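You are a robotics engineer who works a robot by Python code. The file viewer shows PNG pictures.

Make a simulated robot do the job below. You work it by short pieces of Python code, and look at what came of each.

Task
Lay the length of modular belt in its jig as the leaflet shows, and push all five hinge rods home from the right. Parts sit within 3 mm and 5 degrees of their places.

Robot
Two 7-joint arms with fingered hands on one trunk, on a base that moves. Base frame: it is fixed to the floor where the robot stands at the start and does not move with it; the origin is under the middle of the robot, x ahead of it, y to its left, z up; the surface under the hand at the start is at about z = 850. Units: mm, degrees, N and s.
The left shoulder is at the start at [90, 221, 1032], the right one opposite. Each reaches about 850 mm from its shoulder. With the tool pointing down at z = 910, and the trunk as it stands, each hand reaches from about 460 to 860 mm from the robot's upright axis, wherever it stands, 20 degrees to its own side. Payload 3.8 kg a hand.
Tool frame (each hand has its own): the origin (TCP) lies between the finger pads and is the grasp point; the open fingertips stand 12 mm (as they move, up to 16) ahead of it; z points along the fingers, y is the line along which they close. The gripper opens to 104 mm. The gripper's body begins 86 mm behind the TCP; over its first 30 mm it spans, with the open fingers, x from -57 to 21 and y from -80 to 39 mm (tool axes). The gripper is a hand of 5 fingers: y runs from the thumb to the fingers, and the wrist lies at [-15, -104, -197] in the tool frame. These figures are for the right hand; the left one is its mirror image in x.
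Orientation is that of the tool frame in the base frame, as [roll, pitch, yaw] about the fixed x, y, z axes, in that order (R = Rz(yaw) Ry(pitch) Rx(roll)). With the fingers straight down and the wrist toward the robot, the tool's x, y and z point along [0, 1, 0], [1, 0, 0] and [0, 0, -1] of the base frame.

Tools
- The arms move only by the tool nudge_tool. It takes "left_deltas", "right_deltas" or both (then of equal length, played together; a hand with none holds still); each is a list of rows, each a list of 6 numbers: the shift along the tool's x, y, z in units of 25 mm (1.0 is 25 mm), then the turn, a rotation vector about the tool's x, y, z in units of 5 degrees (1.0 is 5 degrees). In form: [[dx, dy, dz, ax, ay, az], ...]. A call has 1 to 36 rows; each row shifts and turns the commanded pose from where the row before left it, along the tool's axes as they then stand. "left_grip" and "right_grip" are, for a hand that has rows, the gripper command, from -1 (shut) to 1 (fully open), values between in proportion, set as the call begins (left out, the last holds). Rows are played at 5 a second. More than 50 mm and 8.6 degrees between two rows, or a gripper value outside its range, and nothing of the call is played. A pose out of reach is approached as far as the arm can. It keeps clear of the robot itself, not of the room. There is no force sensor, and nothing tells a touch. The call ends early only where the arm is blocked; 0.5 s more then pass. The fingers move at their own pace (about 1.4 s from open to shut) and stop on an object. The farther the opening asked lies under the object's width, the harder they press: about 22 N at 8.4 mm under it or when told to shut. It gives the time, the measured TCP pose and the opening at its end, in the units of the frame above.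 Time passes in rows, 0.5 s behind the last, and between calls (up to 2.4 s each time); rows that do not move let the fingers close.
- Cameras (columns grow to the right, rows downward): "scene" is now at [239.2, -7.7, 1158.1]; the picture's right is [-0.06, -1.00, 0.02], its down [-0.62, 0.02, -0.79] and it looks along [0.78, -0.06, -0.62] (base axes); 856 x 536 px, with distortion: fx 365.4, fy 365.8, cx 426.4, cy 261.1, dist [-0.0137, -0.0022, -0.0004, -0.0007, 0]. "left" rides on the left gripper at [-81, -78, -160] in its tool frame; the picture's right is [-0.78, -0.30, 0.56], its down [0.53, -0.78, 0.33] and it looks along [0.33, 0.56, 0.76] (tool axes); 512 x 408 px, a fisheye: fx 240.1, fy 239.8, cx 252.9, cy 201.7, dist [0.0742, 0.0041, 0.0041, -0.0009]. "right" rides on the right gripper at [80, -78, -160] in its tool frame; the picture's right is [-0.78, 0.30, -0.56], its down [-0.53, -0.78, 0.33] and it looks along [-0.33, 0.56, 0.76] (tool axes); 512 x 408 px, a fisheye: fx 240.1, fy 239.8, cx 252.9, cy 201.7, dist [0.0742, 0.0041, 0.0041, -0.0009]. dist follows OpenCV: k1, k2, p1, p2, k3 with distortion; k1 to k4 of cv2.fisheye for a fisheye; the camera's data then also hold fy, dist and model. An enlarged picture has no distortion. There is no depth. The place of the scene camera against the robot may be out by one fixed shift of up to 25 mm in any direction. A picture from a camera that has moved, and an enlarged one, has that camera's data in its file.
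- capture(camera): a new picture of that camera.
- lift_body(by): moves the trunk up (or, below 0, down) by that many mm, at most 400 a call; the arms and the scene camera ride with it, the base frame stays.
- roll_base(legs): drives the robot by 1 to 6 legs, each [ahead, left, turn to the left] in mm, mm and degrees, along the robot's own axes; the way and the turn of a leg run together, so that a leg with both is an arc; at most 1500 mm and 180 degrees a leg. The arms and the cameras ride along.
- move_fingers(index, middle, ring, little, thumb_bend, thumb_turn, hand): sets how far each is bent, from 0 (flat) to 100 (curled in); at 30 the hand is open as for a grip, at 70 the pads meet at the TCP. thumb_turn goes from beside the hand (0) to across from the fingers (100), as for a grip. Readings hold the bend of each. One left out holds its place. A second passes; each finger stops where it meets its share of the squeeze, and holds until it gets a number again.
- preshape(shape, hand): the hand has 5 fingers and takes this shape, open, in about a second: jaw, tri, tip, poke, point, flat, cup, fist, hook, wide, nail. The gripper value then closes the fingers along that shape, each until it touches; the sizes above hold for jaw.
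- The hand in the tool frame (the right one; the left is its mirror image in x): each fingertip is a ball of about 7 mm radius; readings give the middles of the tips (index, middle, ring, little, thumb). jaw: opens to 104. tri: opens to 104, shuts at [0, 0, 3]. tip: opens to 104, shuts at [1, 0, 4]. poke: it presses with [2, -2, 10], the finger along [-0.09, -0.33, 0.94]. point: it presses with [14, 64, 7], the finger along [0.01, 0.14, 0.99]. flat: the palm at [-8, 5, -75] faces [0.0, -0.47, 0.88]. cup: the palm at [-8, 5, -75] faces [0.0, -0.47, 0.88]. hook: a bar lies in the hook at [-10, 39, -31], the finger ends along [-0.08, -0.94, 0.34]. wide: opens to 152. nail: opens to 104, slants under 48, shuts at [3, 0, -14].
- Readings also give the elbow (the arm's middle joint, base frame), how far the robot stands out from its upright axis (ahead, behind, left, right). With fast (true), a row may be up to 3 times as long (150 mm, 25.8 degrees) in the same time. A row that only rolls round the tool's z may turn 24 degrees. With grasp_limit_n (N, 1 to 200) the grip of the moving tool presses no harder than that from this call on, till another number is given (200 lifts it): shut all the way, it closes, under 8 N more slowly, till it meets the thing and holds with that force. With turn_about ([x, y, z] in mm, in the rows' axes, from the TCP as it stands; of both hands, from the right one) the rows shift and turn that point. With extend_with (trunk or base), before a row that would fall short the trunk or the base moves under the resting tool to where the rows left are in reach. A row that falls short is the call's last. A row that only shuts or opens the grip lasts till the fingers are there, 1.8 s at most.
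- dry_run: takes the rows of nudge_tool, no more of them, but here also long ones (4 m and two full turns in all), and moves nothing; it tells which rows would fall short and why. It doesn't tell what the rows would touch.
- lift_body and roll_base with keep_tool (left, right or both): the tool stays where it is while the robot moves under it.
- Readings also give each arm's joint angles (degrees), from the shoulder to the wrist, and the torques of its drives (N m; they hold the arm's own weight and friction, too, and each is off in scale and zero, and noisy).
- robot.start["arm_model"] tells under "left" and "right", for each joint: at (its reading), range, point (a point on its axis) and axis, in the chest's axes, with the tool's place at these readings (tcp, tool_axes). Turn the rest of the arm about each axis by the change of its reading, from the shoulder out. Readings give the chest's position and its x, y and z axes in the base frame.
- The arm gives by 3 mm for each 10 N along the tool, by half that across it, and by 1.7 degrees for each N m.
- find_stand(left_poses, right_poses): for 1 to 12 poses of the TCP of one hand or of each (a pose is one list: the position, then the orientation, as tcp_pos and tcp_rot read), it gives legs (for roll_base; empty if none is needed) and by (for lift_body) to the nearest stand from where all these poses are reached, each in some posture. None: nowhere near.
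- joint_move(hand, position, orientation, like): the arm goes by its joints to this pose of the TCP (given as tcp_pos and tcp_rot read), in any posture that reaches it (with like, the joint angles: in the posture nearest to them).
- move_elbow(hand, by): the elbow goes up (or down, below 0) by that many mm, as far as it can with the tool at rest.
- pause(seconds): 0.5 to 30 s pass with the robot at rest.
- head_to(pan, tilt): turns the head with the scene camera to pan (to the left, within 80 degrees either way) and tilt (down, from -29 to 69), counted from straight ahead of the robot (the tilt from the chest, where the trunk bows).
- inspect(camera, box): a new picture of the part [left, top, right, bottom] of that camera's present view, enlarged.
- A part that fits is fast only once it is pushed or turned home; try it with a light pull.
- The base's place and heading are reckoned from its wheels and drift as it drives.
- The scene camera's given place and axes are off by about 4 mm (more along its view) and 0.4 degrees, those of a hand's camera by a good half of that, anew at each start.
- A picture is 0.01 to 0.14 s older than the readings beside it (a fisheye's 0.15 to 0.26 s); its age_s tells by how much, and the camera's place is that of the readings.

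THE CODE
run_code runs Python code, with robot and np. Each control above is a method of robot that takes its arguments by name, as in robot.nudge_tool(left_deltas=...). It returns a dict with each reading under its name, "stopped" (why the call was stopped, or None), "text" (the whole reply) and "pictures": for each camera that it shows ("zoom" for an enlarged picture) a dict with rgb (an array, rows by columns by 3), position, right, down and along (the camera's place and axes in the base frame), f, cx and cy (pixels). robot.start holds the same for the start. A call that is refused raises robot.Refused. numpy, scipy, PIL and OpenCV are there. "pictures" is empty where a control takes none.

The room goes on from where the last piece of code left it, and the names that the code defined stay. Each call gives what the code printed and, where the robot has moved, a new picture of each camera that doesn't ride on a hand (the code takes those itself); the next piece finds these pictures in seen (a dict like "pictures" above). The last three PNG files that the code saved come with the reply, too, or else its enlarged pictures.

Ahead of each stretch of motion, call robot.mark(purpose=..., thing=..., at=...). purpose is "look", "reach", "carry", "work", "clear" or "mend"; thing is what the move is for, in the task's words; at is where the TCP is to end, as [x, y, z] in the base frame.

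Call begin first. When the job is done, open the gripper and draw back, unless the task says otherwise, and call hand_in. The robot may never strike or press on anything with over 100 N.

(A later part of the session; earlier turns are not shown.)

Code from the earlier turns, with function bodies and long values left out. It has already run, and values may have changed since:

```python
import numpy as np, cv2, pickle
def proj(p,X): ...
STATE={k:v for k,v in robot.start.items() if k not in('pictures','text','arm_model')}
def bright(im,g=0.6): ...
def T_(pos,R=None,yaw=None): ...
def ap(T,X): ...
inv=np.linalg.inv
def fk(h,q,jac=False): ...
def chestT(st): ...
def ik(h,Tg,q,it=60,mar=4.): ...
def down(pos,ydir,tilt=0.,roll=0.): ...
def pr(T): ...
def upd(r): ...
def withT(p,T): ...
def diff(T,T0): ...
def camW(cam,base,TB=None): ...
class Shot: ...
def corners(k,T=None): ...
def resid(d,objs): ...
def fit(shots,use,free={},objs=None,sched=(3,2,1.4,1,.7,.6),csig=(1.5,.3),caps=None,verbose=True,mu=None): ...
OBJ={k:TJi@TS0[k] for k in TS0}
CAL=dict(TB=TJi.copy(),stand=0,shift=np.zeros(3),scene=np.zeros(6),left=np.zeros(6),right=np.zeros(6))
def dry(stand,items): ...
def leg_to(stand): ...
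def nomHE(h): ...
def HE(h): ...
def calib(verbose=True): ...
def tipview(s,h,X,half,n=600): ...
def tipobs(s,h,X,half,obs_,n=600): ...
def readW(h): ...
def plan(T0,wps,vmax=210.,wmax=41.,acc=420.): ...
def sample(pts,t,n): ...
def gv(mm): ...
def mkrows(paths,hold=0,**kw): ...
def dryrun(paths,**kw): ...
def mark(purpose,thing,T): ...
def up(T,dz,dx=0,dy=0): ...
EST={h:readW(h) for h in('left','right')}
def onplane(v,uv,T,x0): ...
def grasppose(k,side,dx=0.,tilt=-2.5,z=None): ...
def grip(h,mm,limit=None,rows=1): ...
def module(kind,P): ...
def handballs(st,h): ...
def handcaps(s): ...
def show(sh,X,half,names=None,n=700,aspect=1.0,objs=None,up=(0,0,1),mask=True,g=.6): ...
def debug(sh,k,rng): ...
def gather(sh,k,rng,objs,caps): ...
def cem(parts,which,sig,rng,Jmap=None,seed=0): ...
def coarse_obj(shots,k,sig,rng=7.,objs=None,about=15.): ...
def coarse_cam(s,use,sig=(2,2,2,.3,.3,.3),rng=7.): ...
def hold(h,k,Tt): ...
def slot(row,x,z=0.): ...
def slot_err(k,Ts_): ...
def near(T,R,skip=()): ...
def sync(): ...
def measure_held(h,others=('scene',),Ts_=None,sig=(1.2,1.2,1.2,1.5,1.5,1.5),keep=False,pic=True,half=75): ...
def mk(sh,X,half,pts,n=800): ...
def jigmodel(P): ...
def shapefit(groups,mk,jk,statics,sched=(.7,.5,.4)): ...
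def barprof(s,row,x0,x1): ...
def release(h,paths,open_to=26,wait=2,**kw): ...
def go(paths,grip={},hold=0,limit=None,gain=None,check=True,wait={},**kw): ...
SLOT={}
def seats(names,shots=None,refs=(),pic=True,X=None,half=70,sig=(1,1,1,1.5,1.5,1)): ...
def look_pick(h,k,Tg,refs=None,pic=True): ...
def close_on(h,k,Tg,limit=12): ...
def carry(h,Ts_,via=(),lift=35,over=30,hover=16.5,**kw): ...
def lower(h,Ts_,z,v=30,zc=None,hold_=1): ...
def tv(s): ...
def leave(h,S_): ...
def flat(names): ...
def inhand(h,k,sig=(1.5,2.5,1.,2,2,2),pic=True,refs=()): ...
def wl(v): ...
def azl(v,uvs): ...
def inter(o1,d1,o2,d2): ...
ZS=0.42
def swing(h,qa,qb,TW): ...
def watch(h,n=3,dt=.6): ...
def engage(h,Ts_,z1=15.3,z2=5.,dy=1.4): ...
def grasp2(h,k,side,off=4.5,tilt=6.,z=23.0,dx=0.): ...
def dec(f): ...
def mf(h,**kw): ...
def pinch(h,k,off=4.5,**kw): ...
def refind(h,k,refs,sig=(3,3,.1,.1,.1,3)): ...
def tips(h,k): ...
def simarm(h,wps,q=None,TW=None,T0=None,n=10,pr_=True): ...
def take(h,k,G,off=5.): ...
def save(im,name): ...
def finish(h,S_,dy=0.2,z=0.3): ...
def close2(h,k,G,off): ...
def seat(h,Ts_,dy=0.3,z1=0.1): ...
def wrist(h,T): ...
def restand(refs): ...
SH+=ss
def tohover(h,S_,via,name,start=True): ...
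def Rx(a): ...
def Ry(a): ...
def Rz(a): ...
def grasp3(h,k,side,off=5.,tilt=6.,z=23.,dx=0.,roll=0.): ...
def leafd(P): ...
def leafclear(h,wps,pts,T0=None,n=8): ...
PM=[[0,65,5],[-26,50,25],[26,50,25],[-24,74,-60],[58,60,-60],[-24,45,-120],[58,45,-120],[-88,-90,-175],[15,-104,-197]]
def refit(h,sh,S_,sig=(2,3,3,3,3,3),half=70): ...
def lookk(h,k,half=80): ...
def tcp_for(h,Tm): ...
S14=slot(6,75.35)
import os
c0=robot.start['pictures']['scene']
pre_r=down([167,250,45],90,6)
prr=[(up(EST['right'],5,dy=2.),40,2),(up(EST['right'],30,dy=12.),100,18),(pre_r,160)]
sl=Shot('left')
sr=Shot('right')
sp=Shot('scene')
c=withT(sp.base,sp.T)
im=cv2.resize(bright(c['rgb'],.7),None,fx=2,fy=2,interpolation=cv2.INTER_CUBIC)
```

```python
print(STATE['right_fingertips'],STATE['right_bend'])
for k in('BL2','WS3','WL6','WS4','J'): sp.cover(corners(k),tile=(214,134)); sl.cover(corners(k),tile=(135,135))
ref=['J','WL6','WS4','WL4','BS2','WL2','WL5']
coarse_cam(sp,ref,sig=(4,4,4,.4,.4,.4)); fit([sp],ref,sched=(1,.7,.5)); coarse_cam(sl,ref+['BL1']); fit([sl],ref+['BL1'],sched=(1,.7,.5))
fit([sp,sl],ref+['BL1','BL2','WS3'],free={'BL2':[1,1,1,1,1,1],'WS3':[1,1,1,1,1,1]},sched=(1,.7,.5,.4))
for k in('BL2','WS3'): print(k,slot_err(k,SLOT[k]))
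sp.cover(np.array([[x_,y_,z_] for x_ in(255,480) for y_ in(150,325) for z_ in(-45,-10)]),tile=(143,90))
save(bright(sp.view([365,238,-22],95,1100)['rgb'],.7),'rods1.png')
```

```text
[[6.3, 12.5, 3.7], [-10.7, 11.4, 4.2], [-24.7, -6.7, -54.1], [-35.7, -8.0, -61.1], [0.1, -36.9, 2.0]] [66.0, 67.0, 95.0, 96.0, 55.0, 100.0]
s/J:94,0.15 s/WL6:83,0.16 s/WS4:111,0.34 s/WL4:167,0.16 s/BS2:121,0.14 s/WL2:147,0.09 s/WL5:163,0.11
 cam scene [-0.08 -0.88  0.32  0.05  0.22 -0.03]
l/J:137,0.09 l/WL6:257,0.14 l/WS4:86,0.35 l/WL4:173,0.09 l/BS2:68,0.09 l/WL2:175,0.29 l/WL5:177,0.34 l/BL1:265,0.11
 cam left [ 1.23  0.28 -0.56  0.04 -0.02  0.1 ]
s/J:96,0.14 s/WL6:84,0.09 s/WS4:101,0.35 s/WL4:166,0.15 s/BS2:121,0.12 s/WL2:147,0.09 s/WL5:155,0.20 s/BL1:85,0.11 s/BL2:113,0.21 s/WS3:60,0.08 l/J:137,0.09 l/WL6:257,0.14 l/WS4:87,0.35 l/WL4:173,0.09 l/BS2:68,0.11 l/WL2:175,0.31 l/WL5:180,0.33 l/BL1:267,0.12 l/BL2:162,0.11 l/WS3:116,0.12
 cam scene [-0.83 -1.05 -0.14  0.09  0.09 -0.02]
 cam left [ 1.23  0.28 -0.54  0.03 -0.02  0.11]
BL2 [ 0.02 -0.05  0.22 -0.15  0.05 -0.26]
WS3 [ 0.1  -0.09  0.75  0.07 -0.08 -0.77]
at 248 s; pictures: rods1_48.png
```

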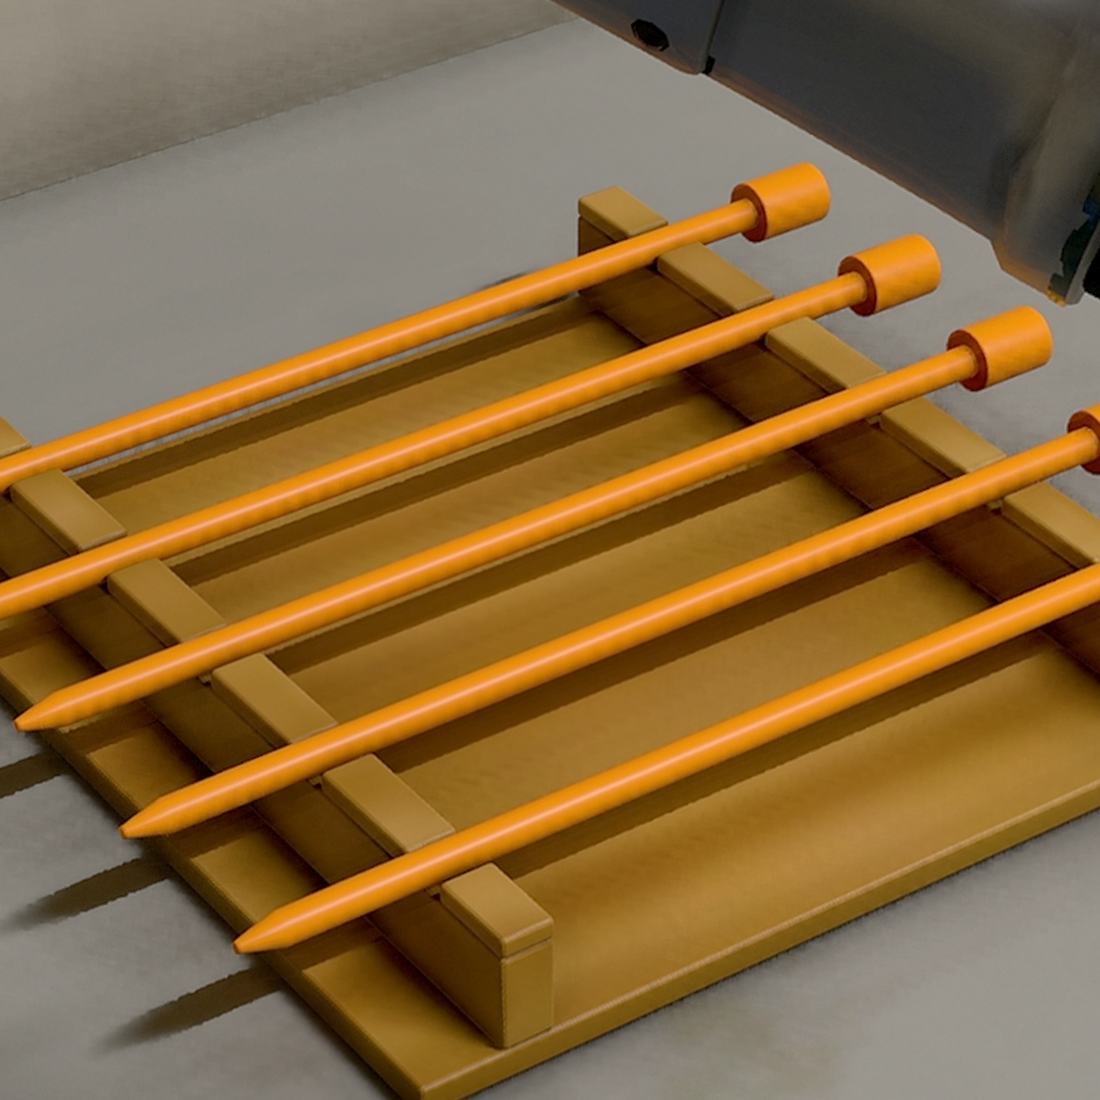

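```python
flat(['BL2','WS3']); SP=sp
x_,y_,hd=STATE['robot x, y, heading']; Tr=CAL['TB']@T_([x_,y_,0],yaw=hd); print(pr(Tr))
TW0=CAL['TB']@chestT(STATE); D=np.array([150,-460])-Tr[:2,3]; TW=T_([D[0],D[1],0])@TW0
G15=grasp3('left','WS1',90,off=5,z=22.8)
items=[('WS1','left',G15),('r6','left',down([-74,100,25],90,6)),('keep','left',EST['left']),('rod1','right',down([382,176,-17],90,0)),('rod5','right',down([382,311,-17],90,-8)),('rod5b','right',down([382,311,-17],90,0)),('ins1a','right',down([235,-71,8],90,6)),('ins1b','right',down([130,-71,8],90,6)),('ins5','right',down([130,81,8],90,0)),('pk1','right',down([235,-76,7],180,-45)),('pk5','right',down([122,76,7],180,-45)),('pk1b','right',down([122,-76,7],180,-45))]
for n,h,T in items:
    q,e=ik(h,inv(TW)@T,np.array(STATE[h+'_joint angles']),it=200); print(n,np.round(q),'%.1f'%e,np.round(ap(TW,fk(h,q)[1][3])),np.round(wrist(h,T)))
```

```text
[-62.0, -381.7, -895.6, 0.0, 0.0, 90.0]
WS1 [ 56. 110. -75.  89. 118. -36. -23.] 0.1 [-358. -461.  314.] [-499. -192.  185.]
r6 [ 79.  56. -72. 104.  58. -73.  48.] 0.3 [-301. -234.  210.] [-89.  17. 232.]
keep [ 85.  48. -60.  49. 107. -95. -85.] 0.1 [-274. -200.  229.] [-319.  123.  274.]
rod1 [ 59.  42. -49.  87.  42. -69.  34.] 0.1 [ 548. -218.  133.] [397.  72. 180.]
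rod5 [ 74.  20. -50.  42.  40. -49.  17.] 0.0 [ 447. -145.  166.] [397. 181. 164.]
rod5b [ 86.   7. -48.  11.  48. -49.   2.] 1.3 [ 382. -121.  223.] [397. 207. 180.]
ins1a [  52.   43.  -57.  136.   35. -103.   70.] 0.0 [ 549. -239.  107.] [ 250. -154.  215.]
ins1b [  58.   21.  -66.  124.   29. -110.   76.] 0.0 [ 449. -185.   92.] [ 145. -154.  215.]
ins5 [ 65.  17. -63.  98.  26. -92.  62.] 0.0 [ 430. -163.  118.] [145. -23. 205.]
pk1 [ 16.  52. -23. 110. 130. -61. -83.] 0.0 [ 591. -358.   77.] [448. -61.  73.]
pk5 [ 48.  22. -38.  72. 117. -66. -80.] 0.0 [ 459. -214.   64.] [335.  91.  73.]
pk1b [ 27.  41. -39. 111. 116. -49. -72.] 0.1 [ 546. -313.   49.] [335. -61.  73.]
at 248 s; pictures: none, as the robot has not moved
```

```python
mark('reach','last white short module and the hinge rods',up(pre_r,0,dx=212,dy=-74))
upd(robot.head_to(pan=0,tilt=42))
leg=leg_to((150,-456,90.)); print(leg)
r=upd(robot.roll_base(legs=[leg],keep_tool='left')); print(STATE['time_s'],STATE['robot x, y, heading'],pr(readW('left')),pr(readW('right')))
```

```text
[-74.4, -212.0, -0.03]
254.8 [172.9, 3.4, -23.4] [-215.2, 128.8, 77.0, -180.0, -3.1, 93.6] [378.9, 177.2, 44.0, -173.7, 0.0, -179.8]
at 255 s; pictures: scene
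```

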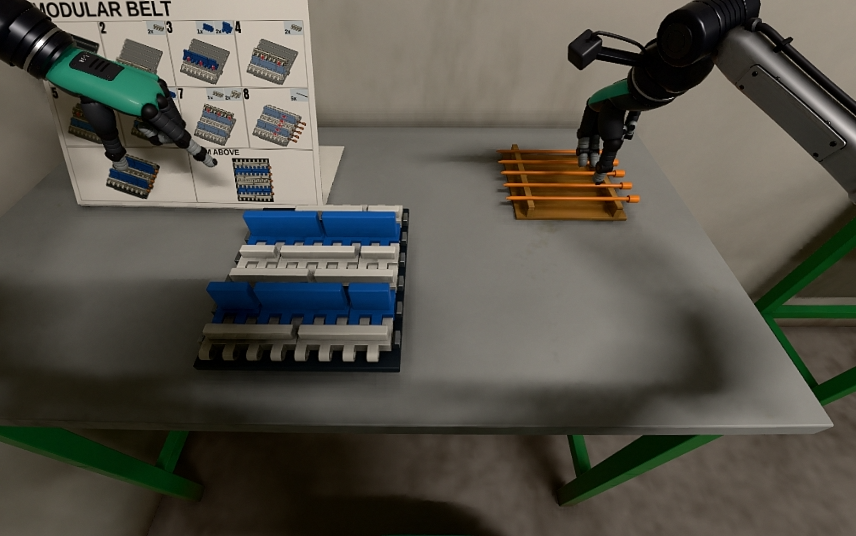

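```python
laid=list(SLOT)
ss=restand({'scene':['J']+laid,'left':['J']+laid})
fr={k:[.6,.4,.25,.3,.2,.4] for k in laid}
for k in laid: OBJ[k]=T_([OBJ[k][0,3],np.clip(OBJ[k][1,3],SLOT[k][1,3]-.3,SLOT[k][1,3]+.3),ZS],yaw=0)
fit(ss+[SP],['J']+laid,free=fr,sched=(1,.7,.5,.4),verbose=False)
for k in laid: print(k,'x %.2f'%OBJ[k][0,3],slot_err(k,SLOT[k]))
for s in ss: print(s.cam,diff(s.T,camW(s.cam,s.base)))
save(np.hstack([show(ss[0],[0,0,10],150,n=900,aspect=1.),show(ss[1],[0,0,10],150,n=900,aspect=1.)]),'re.png')
```

```text
s/J:218,0.11 s/WL1:281,0.12 s/WL2:296,0.11 s/BS1:87,0.10 s/BL3:161,0.10 s/BS2:113,0.09 s/WL3:121,0.11 s/WL4:143,0.16 s/WS2:96,0.10 s/WS4:93,0.33 s/WL5:158,0.26 s/BL1:143,0.07 s/BL2:116,0.15 s/WL6:75,0.13 s/WS3:72,0.20
 cam scene [-0.81 -1.69  0.73  0.01 -0.08  0.  ]
scene score 0.28 [-0.81 -1.69  0.73  0.01 -0.08  0.  ]
l/J:137,0.17 l/WL1:224,0.14 l/WL2:182,0.20 l/BS1:139,0.16 l/BL3:120,0.15 l/BS2:65,0.05 l/WL3:213,0.09 l/WL4:173,0.07 l/WS2:145,0.10 l/WS4:89,0.42 l/WL5:179,0.36 l/BL1:262,0.13 l/BL2:161,0.24 l/WL6:255,0.15 l/WS3:114,0.33
 cam left [ 1.29 -1.86  0.1   0.13 -0.05  0.05]
left score 0.22 [ 1.29 -1.86  0.1   0.13 -0.05  0.05]
WL1 x -50.06 [-0.06 -0.19  0.54  0.15  0.08 -0.01]
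WL2 x 49.70 [-0.1  -0.19  0.35 -0.2   0.03  0.07]
BS1 x -75.70 [-0.6  -0.22  0.48  0.18  0.09  0.19]
BL3 x -0.29 [-0.29 -0.45  0.51 -0.11  0.13  0.06]
BS2 x 75.04 [ 0.09 -0.23  0.4   0.    0.05  0.42]
WL3 x -49.77 [0.18 0.18 0.38 0.06 0.07 0.04]
WL4 x 50.42 [ 0.27  0.16  0.27 -0.02  0.01  0.08]
WS2 x -75.17 [-0.17 -0.22  0.5   0.02  0.09 -0.2 ]
WS4 x 75.24 [-0.06 -0.43  0.37  0.03  0.05  0.14]
WL5 x 0.26 [ 0.16 -0.34  0.39  0.01  0.08  0.02]
BL1 x -50.20 [-0.1  -0.04  0.46 -0.12  0.1  -0.22]
BL2 x 49.31 [-0.94 -0.36  0.4  -0.05 -0.   -0.13]
WL6 x 0.22 [ 0.08 -0.01  0.42  0.31  0.11 -0.18]
WS3 x 75.54 [ 0.19 -0.13  0.35  0.24  0.1  -0.32]
scene [ 0.16 -1.44  0.15 -0.01  0.05  0.04]
left [ 0.97 -3.64  0.08  0.13  0.02  0.03]
at 255 s; pictures: re_49.png
```

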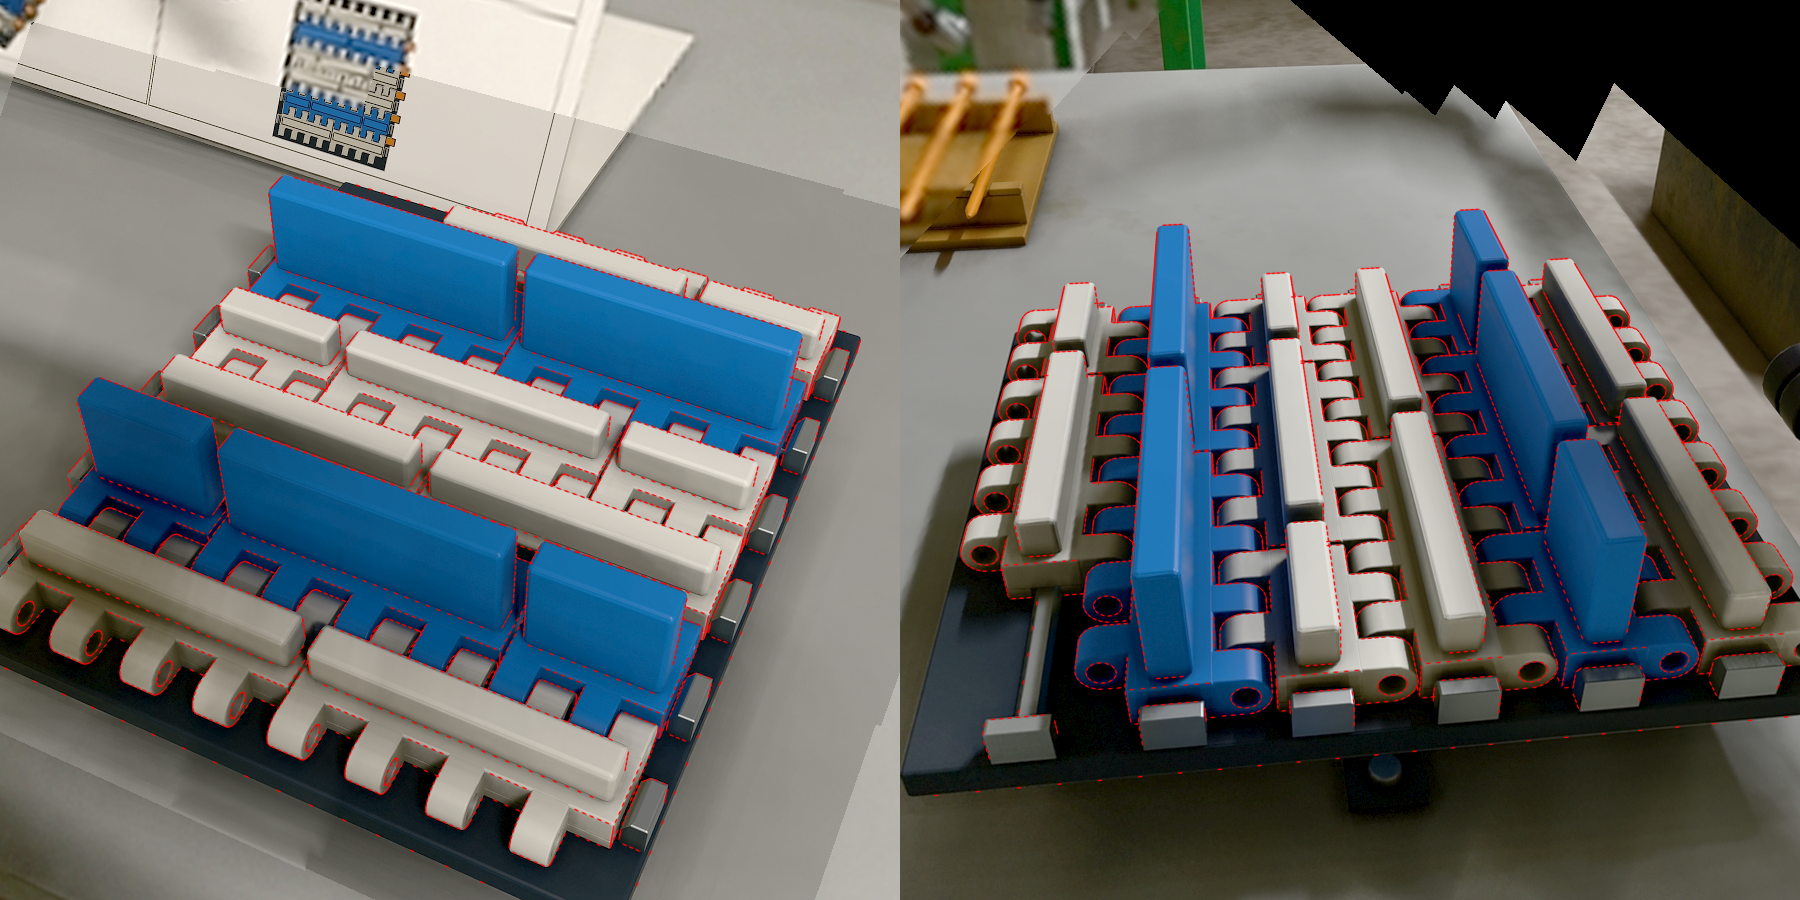

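```python
flat(laid); SH+=ss; calib()
for s in ss: print(s.cam,diff(s.T,camW(s.cam,s.base)))
EST['left']=ss[1].T@inv(HE('left')); EST['right']=readW('right')
G15=grasp3('left','WS1',90,off=5,z=23.)
pl=[(down([-330,40,75],40,3,2),None,70),(up(G15,62,dx=18,dy=22),None,30),(up(G15,26),80)]
o=simarm('left',pl+[G15]); print(leafclear('left',pl,PM))
mark('reach','white short module for row 6',G15)
go({'left':pl},grip={'left':34},hold=1,limit=16)
mf('left',index=72,middle=72,thumb_bend=48,thumb_turn=100)
look_pick('left','WS1',up(G15,26)); tips('left','WS1')
```

```text
scale %: -0.01 +- 0.06 z -895.4995208694806 0.3702004995936542
left [4.34 2.14 3.84 0.1  0.14 0.06] [0.28 0.25 0.4  0.03 0.03 0.04]
right [ 0.35  0.11  0.66 -0.23  0.29  0.12] [0.31 0.28 0.44 0.04 0.03 0.04]
scene [-1.84 -0.92 -0.14  0.19 -0.29 -0.4 ] [ 12.89   2.68 -11.12]
scene [-0.11  0.4   0.09 -0.01  0.04 -0.02]
left [ 0.67 -0.67  0.11  0.12  0.03 -0.03]
[-330.   40.   75.] q [ 74.  81. -59.  78. 112. -75. -57.] e 0.0 elbow [-357. -338.  246.] wrist [-407.  -14.  278.]
[-477.  -86.   41.] q [ 63. 111. -70.  92. 109. -47. -14.] e 0.0 elbow [-356. -468.  314.] wrist [-481. -171.  248.]
[-495. -108.    5.] q [ 64. 111. -77.  90. 113. -42. -21.] e 0.1 elbow [-355. -472.  311.] wrist [-499. -193.  212.]
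[-495. -108.  -21.] q [ 63. 110. -80.  89. 114. -38. -22.] e 0.0 elbow [-358. -465.  305.] wrist [-499. -193.  186.]
[ 91. 103.  60. 145.  78. 181. 112. 277. 205.]
left rows 17 at [-495.1 -108.3    4.7] err [ 0.82 -0.76 -0.37 -0.3  -0.04 -0.08] gap 31.2 elbow [-355. -473.  312.]
t 260.2 gap 25.5 [72.0, 87.0, 95.0, 96.0, 49.0, 100.0] [[-5.6, 3.1, 1.7], [8.7, -5.0, -35.2], [0.4, -37.0, 3.5]]
l/WS1:159,0.08
 cam left [ 0.62  1.13 -0.77  0.06 -0.1   0.07]
 score 0.25 tcp vision-est [ 0.79  0.53 -0.47 -0.08 -0.04  0.04] tcp-grasp [ 1.2   0.15 -0.66 -0.23 -0.06  0.  ]
tips in module frame [[9.0, 16.2, 46.8], [-5.3, 12.1, 84.3], [3.0, -23.9, 49.3]]
at 260 s; pictures: scene, g4_50.png
```

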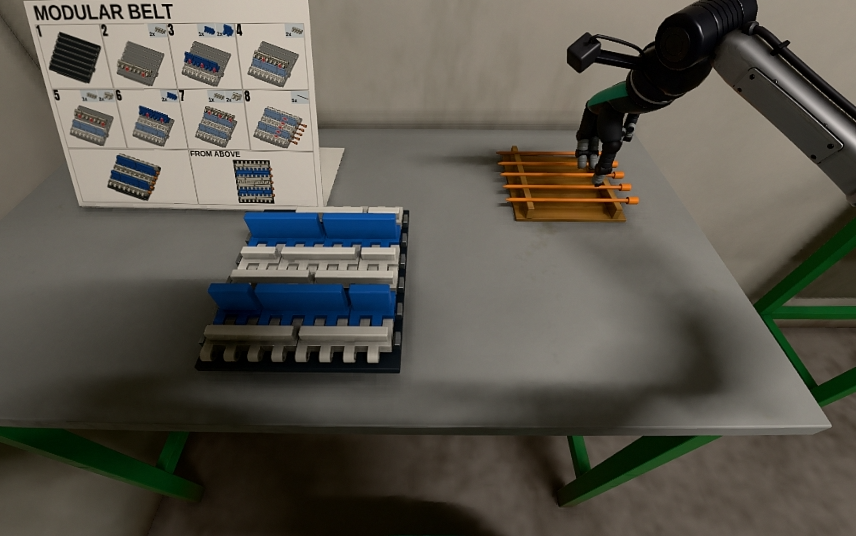

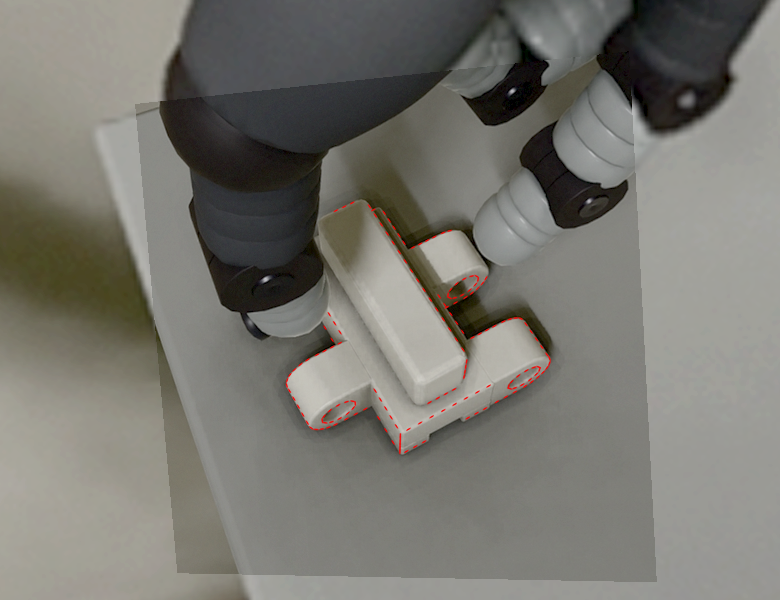

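```python
go({'left':[(G15,26)]},hold=2,limit=16)
print(STATE['left_fingertips'],STATE['left_bend'])
look_pick('left','WS1',G15); tips('left','WS1')
```

```text
left rows 8 at [-495.1 -108.3  -21.3] err [ 0.37 -1.5  -0.17  0.21 -0.07 -0.08] gap 24.6 elbow [-358. -468.  308.]
[[-5.6, 3.1, 1.7], [9.8, -4.7, -15.6], [25.7, -8.1, -54.8], [36.2, -8.0, -60.9], [0.4, -37.0, 3.5]] [72.0, 79.0, 95.0, 96.0, 53.0, 100.0]
l/WS1:134,0.10
 cam left [ 0.23  1.99  0.25  0.09  0.04 -0.03]
 score 0.22 tcp vision-est [ 0.98 -0.59 -0.59  0.29  0.07 -0.02] tcp-grasp [ 0.98 -0.59 -0.59  0.29  0.07 -0.02]
tips in module frame [[8.7, 15.5, 20.8], [-6.7, 9.5, 38.8], [2.7, -24.6, 23.0]]
at 262 s; pictures: scene, g5_51.png
```

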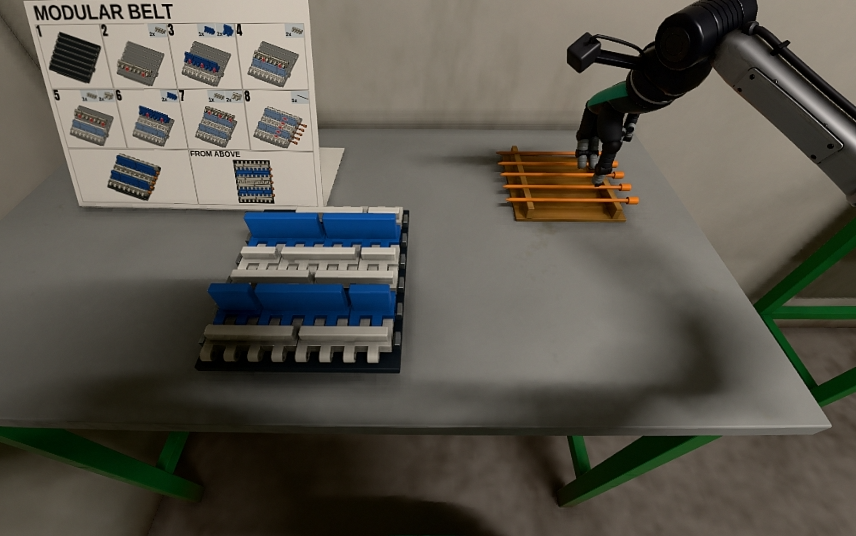

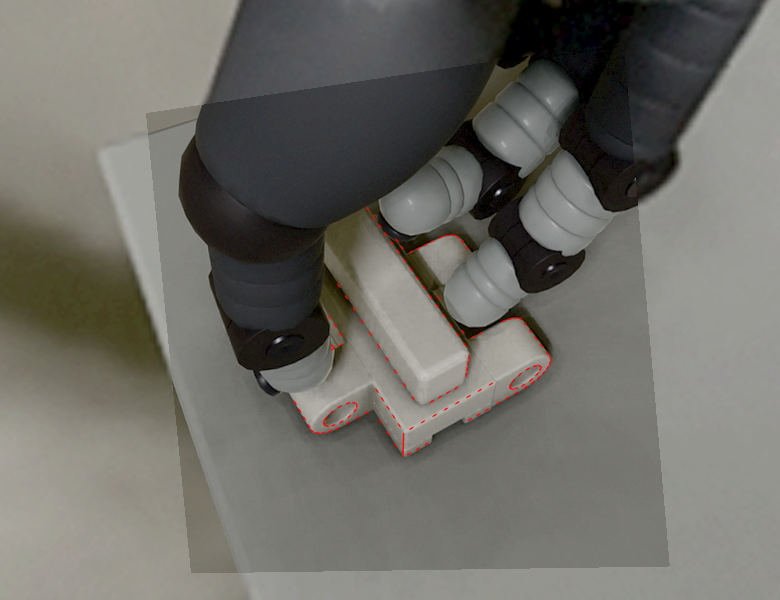

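```python
mf('left',middle=72)
if STATE['left_fingertips'][1][2]<-3: upd(robot.pause(seconds=0.8)); print(STATE['left_fingertips'],STATE['left_bend'])
if STATE['left_fingertips'][1][2]>-3: close2('left','WS1',G15,6.5)
```

```text
t 263.6 gap 25.5 [72.0, 75.0, 95.0, 96.0, 55.0, 100.0] [[-5.6, 3.1, 1.7], [9.6, -2.1, -6.2], [0.4, -37.0, 3.5]]
[[-5.6, 3.1, 1.7], [9.7, 2.2, -0.1], [25.7, -8.1, -54.8], [36.2, -8.0, -60.9], [0.4, -37.0, 3.5]] [72.0, 72.0, 95.0, 96.0, 53.0, 100.0]
l/WS1:128,0.09
 cam left [0.3  1.92 0.25 0.09 0.01 0.01]
 score 0.21 tcp vision-est [-0.26  0.03  0.05  0.01 -0.04  0.05] tcp-grasp [ 0.72 -0.55 -0.55  0.3   0.03  0.03]
tips in module frame [[8.4, 15.6, 20.9], [-6.9, 14.8, 22.8], [2.5, -24.5, 23.1]]
t 265.7 gap 8.1 [71.0, 71.0, 95.0, 96.0, 70.0, 100.0] [[-6.5, 5.9, 2.8], [11.7, 5.7, 0.5], [1.9, -16.6, 4.0]]
l/WS1:114,0.10
 cam left [-0.  0. -0.  0.  0. -0.]
 score 0.22 moved [-0.28  1.47 -1.5   0.38 -0.88  0.71] in hand [ 2.93 -2.21 24.73] [71.0, 71.0, 95.0, 96.0, 70.0, 100.0]
tips in module frame [[9.9, 10.2, 20.8], [-8.3, 10.5, 23.4], [1.2, -12.2, 22.1]]
fingers pushed back 3.2 [-496.7, -113.9, -46.3, 0.3, -0.9, 8.2]
at 266 s; pictures: scene, h1_52.png
```

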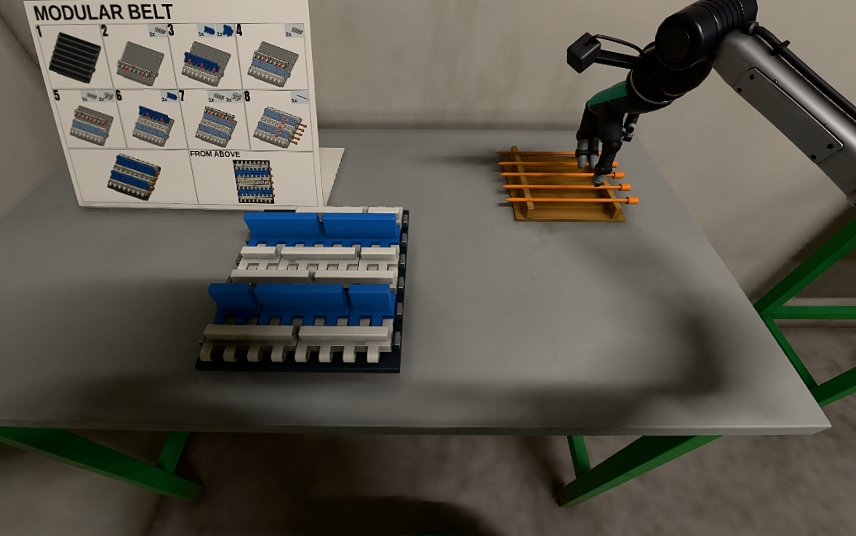

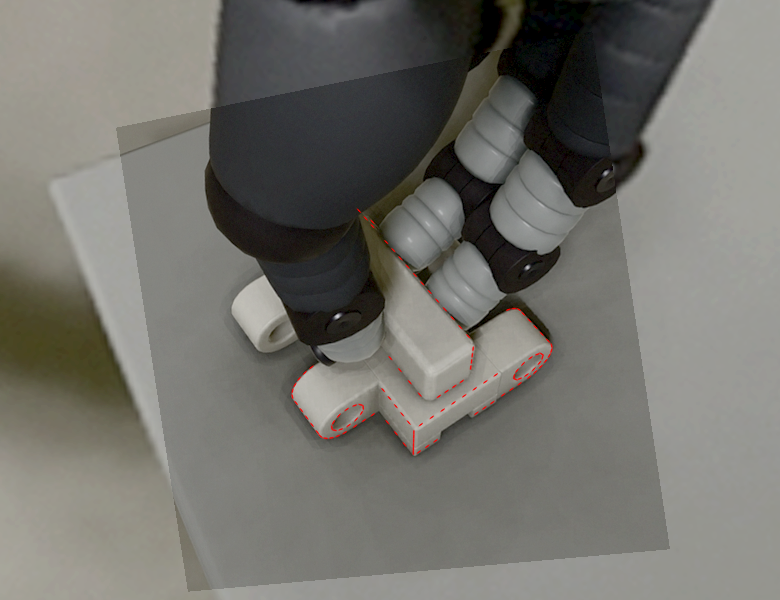

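```python
S15=slot(6,-75.05); Tp=tcp_for('left',S15); print(pr(Tp))
mark('carry','white short module to row 6',Tp)
path=[(up(EST['left'],7),25,3),(up(EST['left'],24,dx=25,dy=20),90,25),(down([-260,75,25],92,6),170,70),(up(Tp,38,dx=-55,dy=20),140,22),(up(Tp,34,dy=7,dx=-2),90,7),(up(Tp,24,dy=3,dx=-1),70,3),(up(Tp,19,dy=2.8,dx=-.5),35)]
go({'left':path},hold=2); print(STATE['left_fingertips'])
if STATE['left_finger_gap']>4: sh=measure_held('left',Ts_=S15,others=('scene',),half=55,sig=(1.2,1.2,1.5,2,2,4))
```

```text
[-71.7, 99.7, 24.3, -174.0, -0.9, 179.3]
left rows 24 at [-72.2 102.5  43.3] err [ 0.03 -0.09 -0.21 -0.13  0.08 -0.01] gap 8.1 elbow [-293. -227.  192.]
[[-5.4, 6.2, 3.2], [10.7, 6.6, 1.1], [25.7, -8.1, -54.8], [36.2, -8.0, -60.9], [1.9, -16.6, 4.0]]
l/J:95,0.06 l/WL3:226,0.09 l/WL5:255,0.13 l/WL6:265,0.09 l/WS2:141,0.11 l/WS3:182,0.08 l/BL1:233,0.10 l/BL2:226,0.13 l/BS1:90,0.10 l/WS1:116,0.14 s/J:209,0.07 s/WL3:119,0.11 s/WL5:165,0.07 s/WL6:73,0.09 s/WS2:96,0.08 s/WS3:71,0.09 s/BL1:137,0.07 s/BL2:158,0.10 s/BS1:90,0.12 s/WS1:69,0.11
 cam left [ 0.22 -0.04 -0.34 -0.06  0.09  0.12]
 cam scene [ 0.01  0.38  0.08 -0.    0.02  0.02]
scores 0.23 0.26 tcp vision-est [ 0.2  -0.79 -0.41 -0.07  0.1   0.16] 
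 slip in hand [ 0.01 -0.35 -0.71  0.81  2.6  -1.02] sd [0.1  0.14 0.2  0.3  0.35 0.19]
   laid WL6 x 0.17 [ 0.03 -0.03  0.41  0.19  0.1  -0.12]
   laid WS3 x 75.48 [ 0.13 -0.12  0.38  0.17  0.02 -0.24]
   laid BL1 x -50.31 [-0.21 -0.04  0.38 -0.15  0.06 -0.02]
   laid BL2 x 49.22 [-1.03 -0.32  0.38 -0.21 -0.01 -0.02]
 module - slot [-0.33  1.63 19.24 -0.91  2.84  0.91]
at 271 s; pictures: scene, p2_53.png
```

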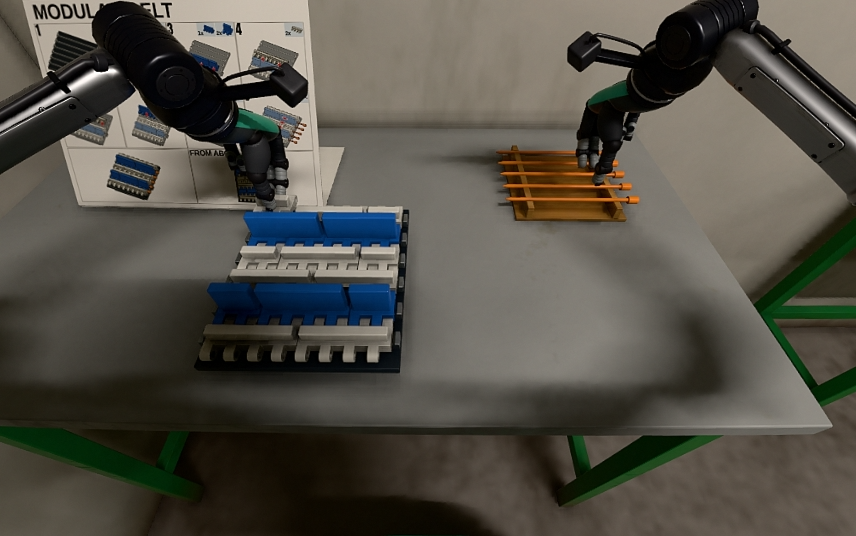

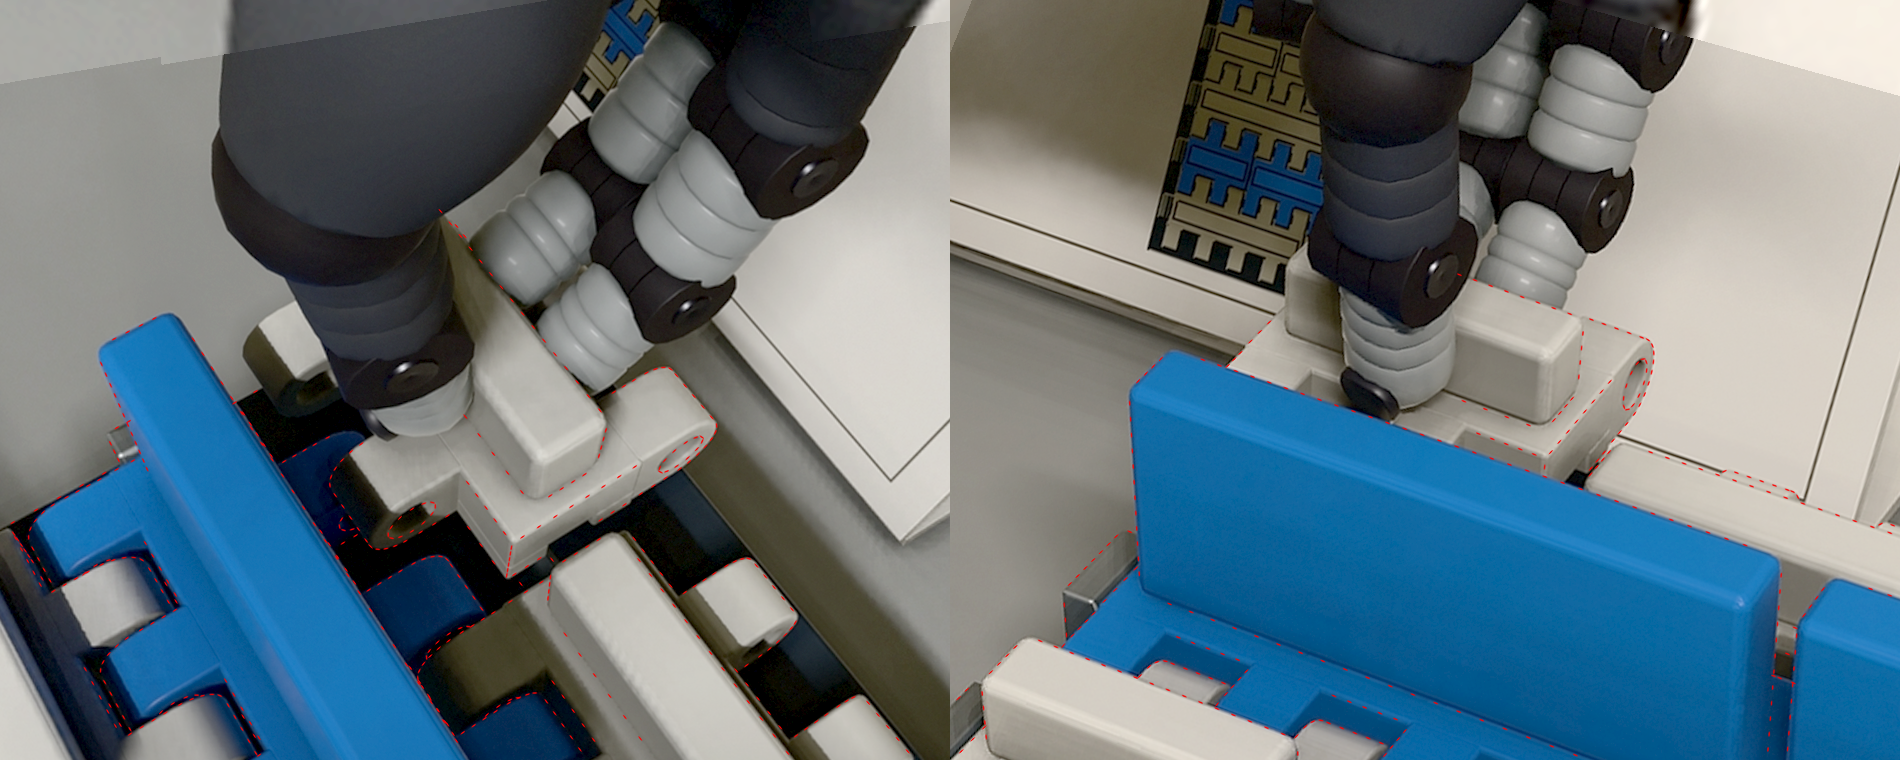

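```python
Tp=tcp_for('left',S15)
go({'left':[(up(Tp,15.,dy=1.6),14)]},hold=2)
sh=measure_held('left',Ts_=S15,others=('scene',),half=55,pic=False); e=slot_err('WS1',S15)
if abs(e[0])<0.8 and abs(e[5])<1.2 and abs(e[4])<1.5:
    Tp=tcp_for('left',S15); go({'left':[(up(Tp,5.,dy=1.3),16)]},hold=2)
    sh=measure_held('left',Ts_=S15,others=('scene',),half=55)
```

```text
left rows 10 at [-72.7 101.2  38.8] err [-1.47 -0.12  0.43  0.05  0.07 -0.15] gap 8.1 elbow [-303. -240.  189.]
l/J:102,0.06 l/WL3:240,0.10 l/WL5:245,0.13 l/WL6:259,0.07 l/WS2:148,0.13 l/WS3:168,0.09 l/WS4:148,0.09 l/BL1:217,0.09 l/BL2:200,0.10 l/BS1:88,0.13 l/WS1:115,0.13 s/J:209,0.07 s/WL3:119,0.11 s/WL5:166,0.07 s/WL6:73,0.09 s/WS2:97,0.06 s/WS3:71,0.10 s/WS4:113,0.09 s/BL1:138,0.06 s/BL2:160,0.10 s/BS1:90,0.10 s/WS1:58,0.09
 cam left [-0.76 -0.38  0.33  0.06  0.01  0.03]
 cam scene [0.19 0.4  0.02 0.   0.04 0.02]
scores 0.25 0.27 tcp vision-est [-0.67  0.02  0.29  0.07 -0.04 -0.01] 
 slip in hand [ 0.1   0.12  0.26 -0.31 -0.08  0.37] sd [0.11 0.15 0.21 0.35 0.41 0.19]
   laid WL6 x 0.19 [ 0.05  0.01  0.33  0.27  0.1  -0.12]
   laid WS3 x 75.45 [ 0.1  -0.1   0.35  0.23  0.06 -0.39]
   laid BL1 x -50.32 [-0.22 -0.01  0.4  -0.06  0.14  0.02]
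   laid BL2 x 49.21 [-1.04 -0.39  0.39 -0.23  0.03 -0.05]
 module - slot [-0.75  1.75 15.01  0.39 -0.16 -0.36]
left rows 7 at [-72.6 101.   29. ] err [ 0.41 -0.21  0.09 -0.14 -0.14 -0.41] gap 8.1 elbow [-299. -238.  186.]
l/J:90,0.08 l/WL3:240,0.10 l/WL5:262,0.12 l/WL6:253,0.06 l/WS2:144,0.12 l/WS3:171,0.08 l/WS4:135,0.08 l/BL1:224,0.08 l/BL2:204,0.10 l/BS1:77,0.10 l/WS1:96,0.14 s/J:212,0.07 s/WL3:119,0.10 s/WL5:166,0.07 s/WL6:73,0.12 s/WS2:97,0.05 s/WS3:69,0.09 s/WS4:113,0.10 s/BL1:139,0.07 s/BL2:159,0.09 s/BS1:90,0.11 s/WS1:33,0.08
 cam left [-0.32  0.77  0.59 -0.01 -0.04 -0.24]
 cam scene [ 0.26  0.27 -0.1   0.02  0.05  0.01]
scores 0.25 0.27 tcp vision-est [ 0.17  0.84  0.37 -0.05 -0.12 -0.39] 
 slip in hand [ 0.19  0.2   0.28 -0.16 -0.03 -0.05] sd [0.13 0.17 0.26 0.36 0.49 0.21]
   laid WL6 x 0.17 [ 0.03  0.07  0.3   0.34  0.12 -0.14]
   laid WS3 x 75.46 [ 0.11 -0.06  0.33  0.25  0.09 -0.44]
   laid BL1 x -50.33 [-0.23  0.    0.41 -0.04  0.16  0.01]
   laid BL2 x 49.23 [-1.02 -0.32  0.38 -0.13  0.05 -0.05]
 module - slot [ 0.02  2.31  5.07  0.11 -0.15 -0.33]
at 274 s; pictures: scene, p4_54.png
```

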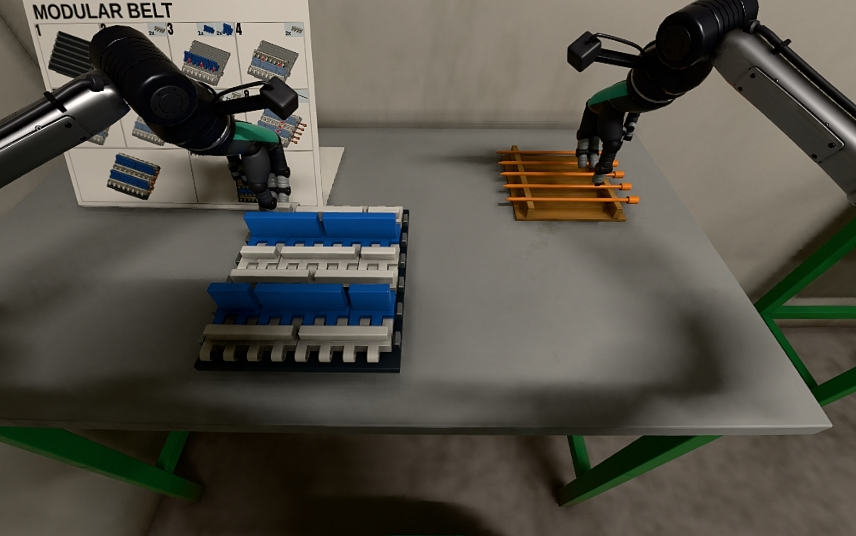

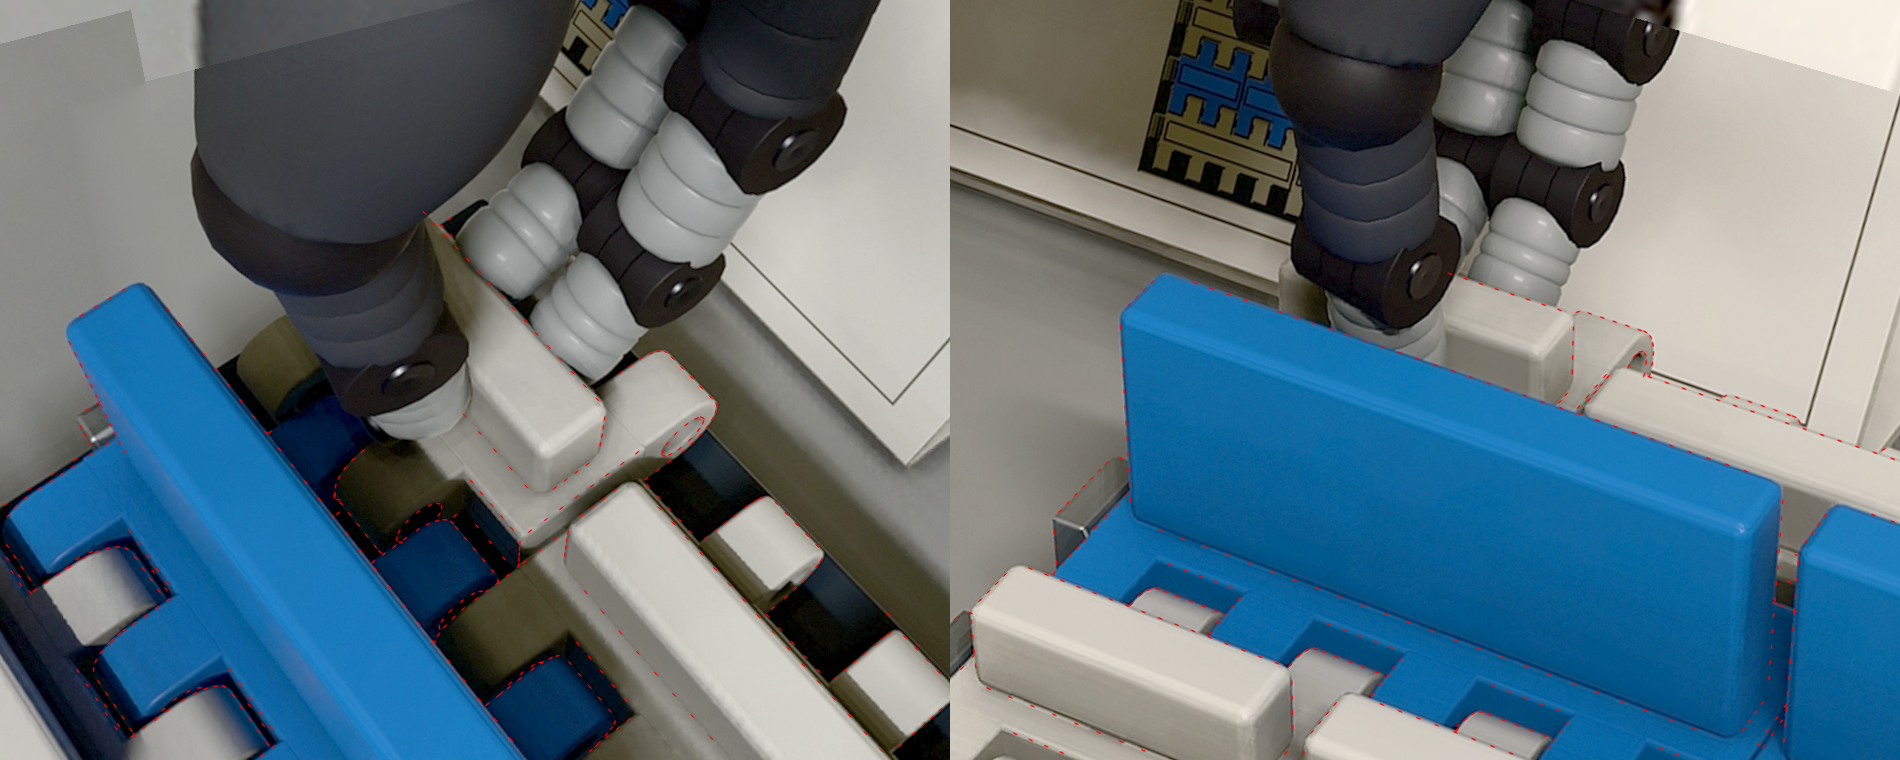

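```python
seat('left',S15,dy=0.2,z1=0.1)
sh=measure_held('left',Ts_=S15,others=('scene',),half=55,sig=(.7,.7,.7,1,1,1))
```

```text
left rows 7 at [-72.4  99.8  24.4] err [ 0.36 -0.58  0.8   0.02 -0.07  0.05] gap 8.1 elbow [-300. -241.  182.]
l/J:98,0.10 l/WL3:237,0.10 l/WL4:194,0.09 l/WL5:259,0.12 l/WL6:244,0.09 l/WS2:144,0.12 l/WS3:166,0.08 l/WS4:136,0.07 l/BL1:221,0.12 l/BL2:206,0.12 l/BL3:160,0.10 l/BS1:73,0.11 l/WS1:78,0.14 s/J:210,0.07 s/WL3:122,0.10 s/WL4:148,0.11 s/WL5:167,0.08 s/WL6:73,0.10 s/WS2:97,0.06 s/WS3:69,0.08 s/WS4:113,0.10 s/BL1:134,0.09 s/BL2:159,0.10 s/BL3:162,0.08 s/BS1:90,0.11 s/WS1:20,0.07
 cam left [ 0.42 -0.23  0.46  0.18 -0.01  0.14]
 cam scene [-0.02  0.24 -0.01  0.02  0.03 -0.  ]
scores 0.24 0.22 tcp vision-est [ 0.52 -0.36  0.59  0.17 -0.09  0.18] 
 slip in hand [ 0.21  0.41  0.14 -0.35  0.48 -0.26] sd [0.16 0.21 0.29 0.35 0.57 0.25]
   laid WL6 x 0.19 [ 0.05  0.17  0.31  0.37  0.14 -0.15]
   laid WS3 x 75.48 [ 0.13 -0.01  0.35  0.22  0.13 -0.49]
   laid BL1 x -50.29 [-0.19 -0.19  0.42 -0.27  0.13 -0.03]
   laid BL2 x 49.23 [-1.02 -0.36  0.41 -0.18  0.03 -0.06]
 module - slot [0.37 0.3  0.49 0.53 0.4  0.41]
at 276 s; pictures: scene, p5_55.png
```

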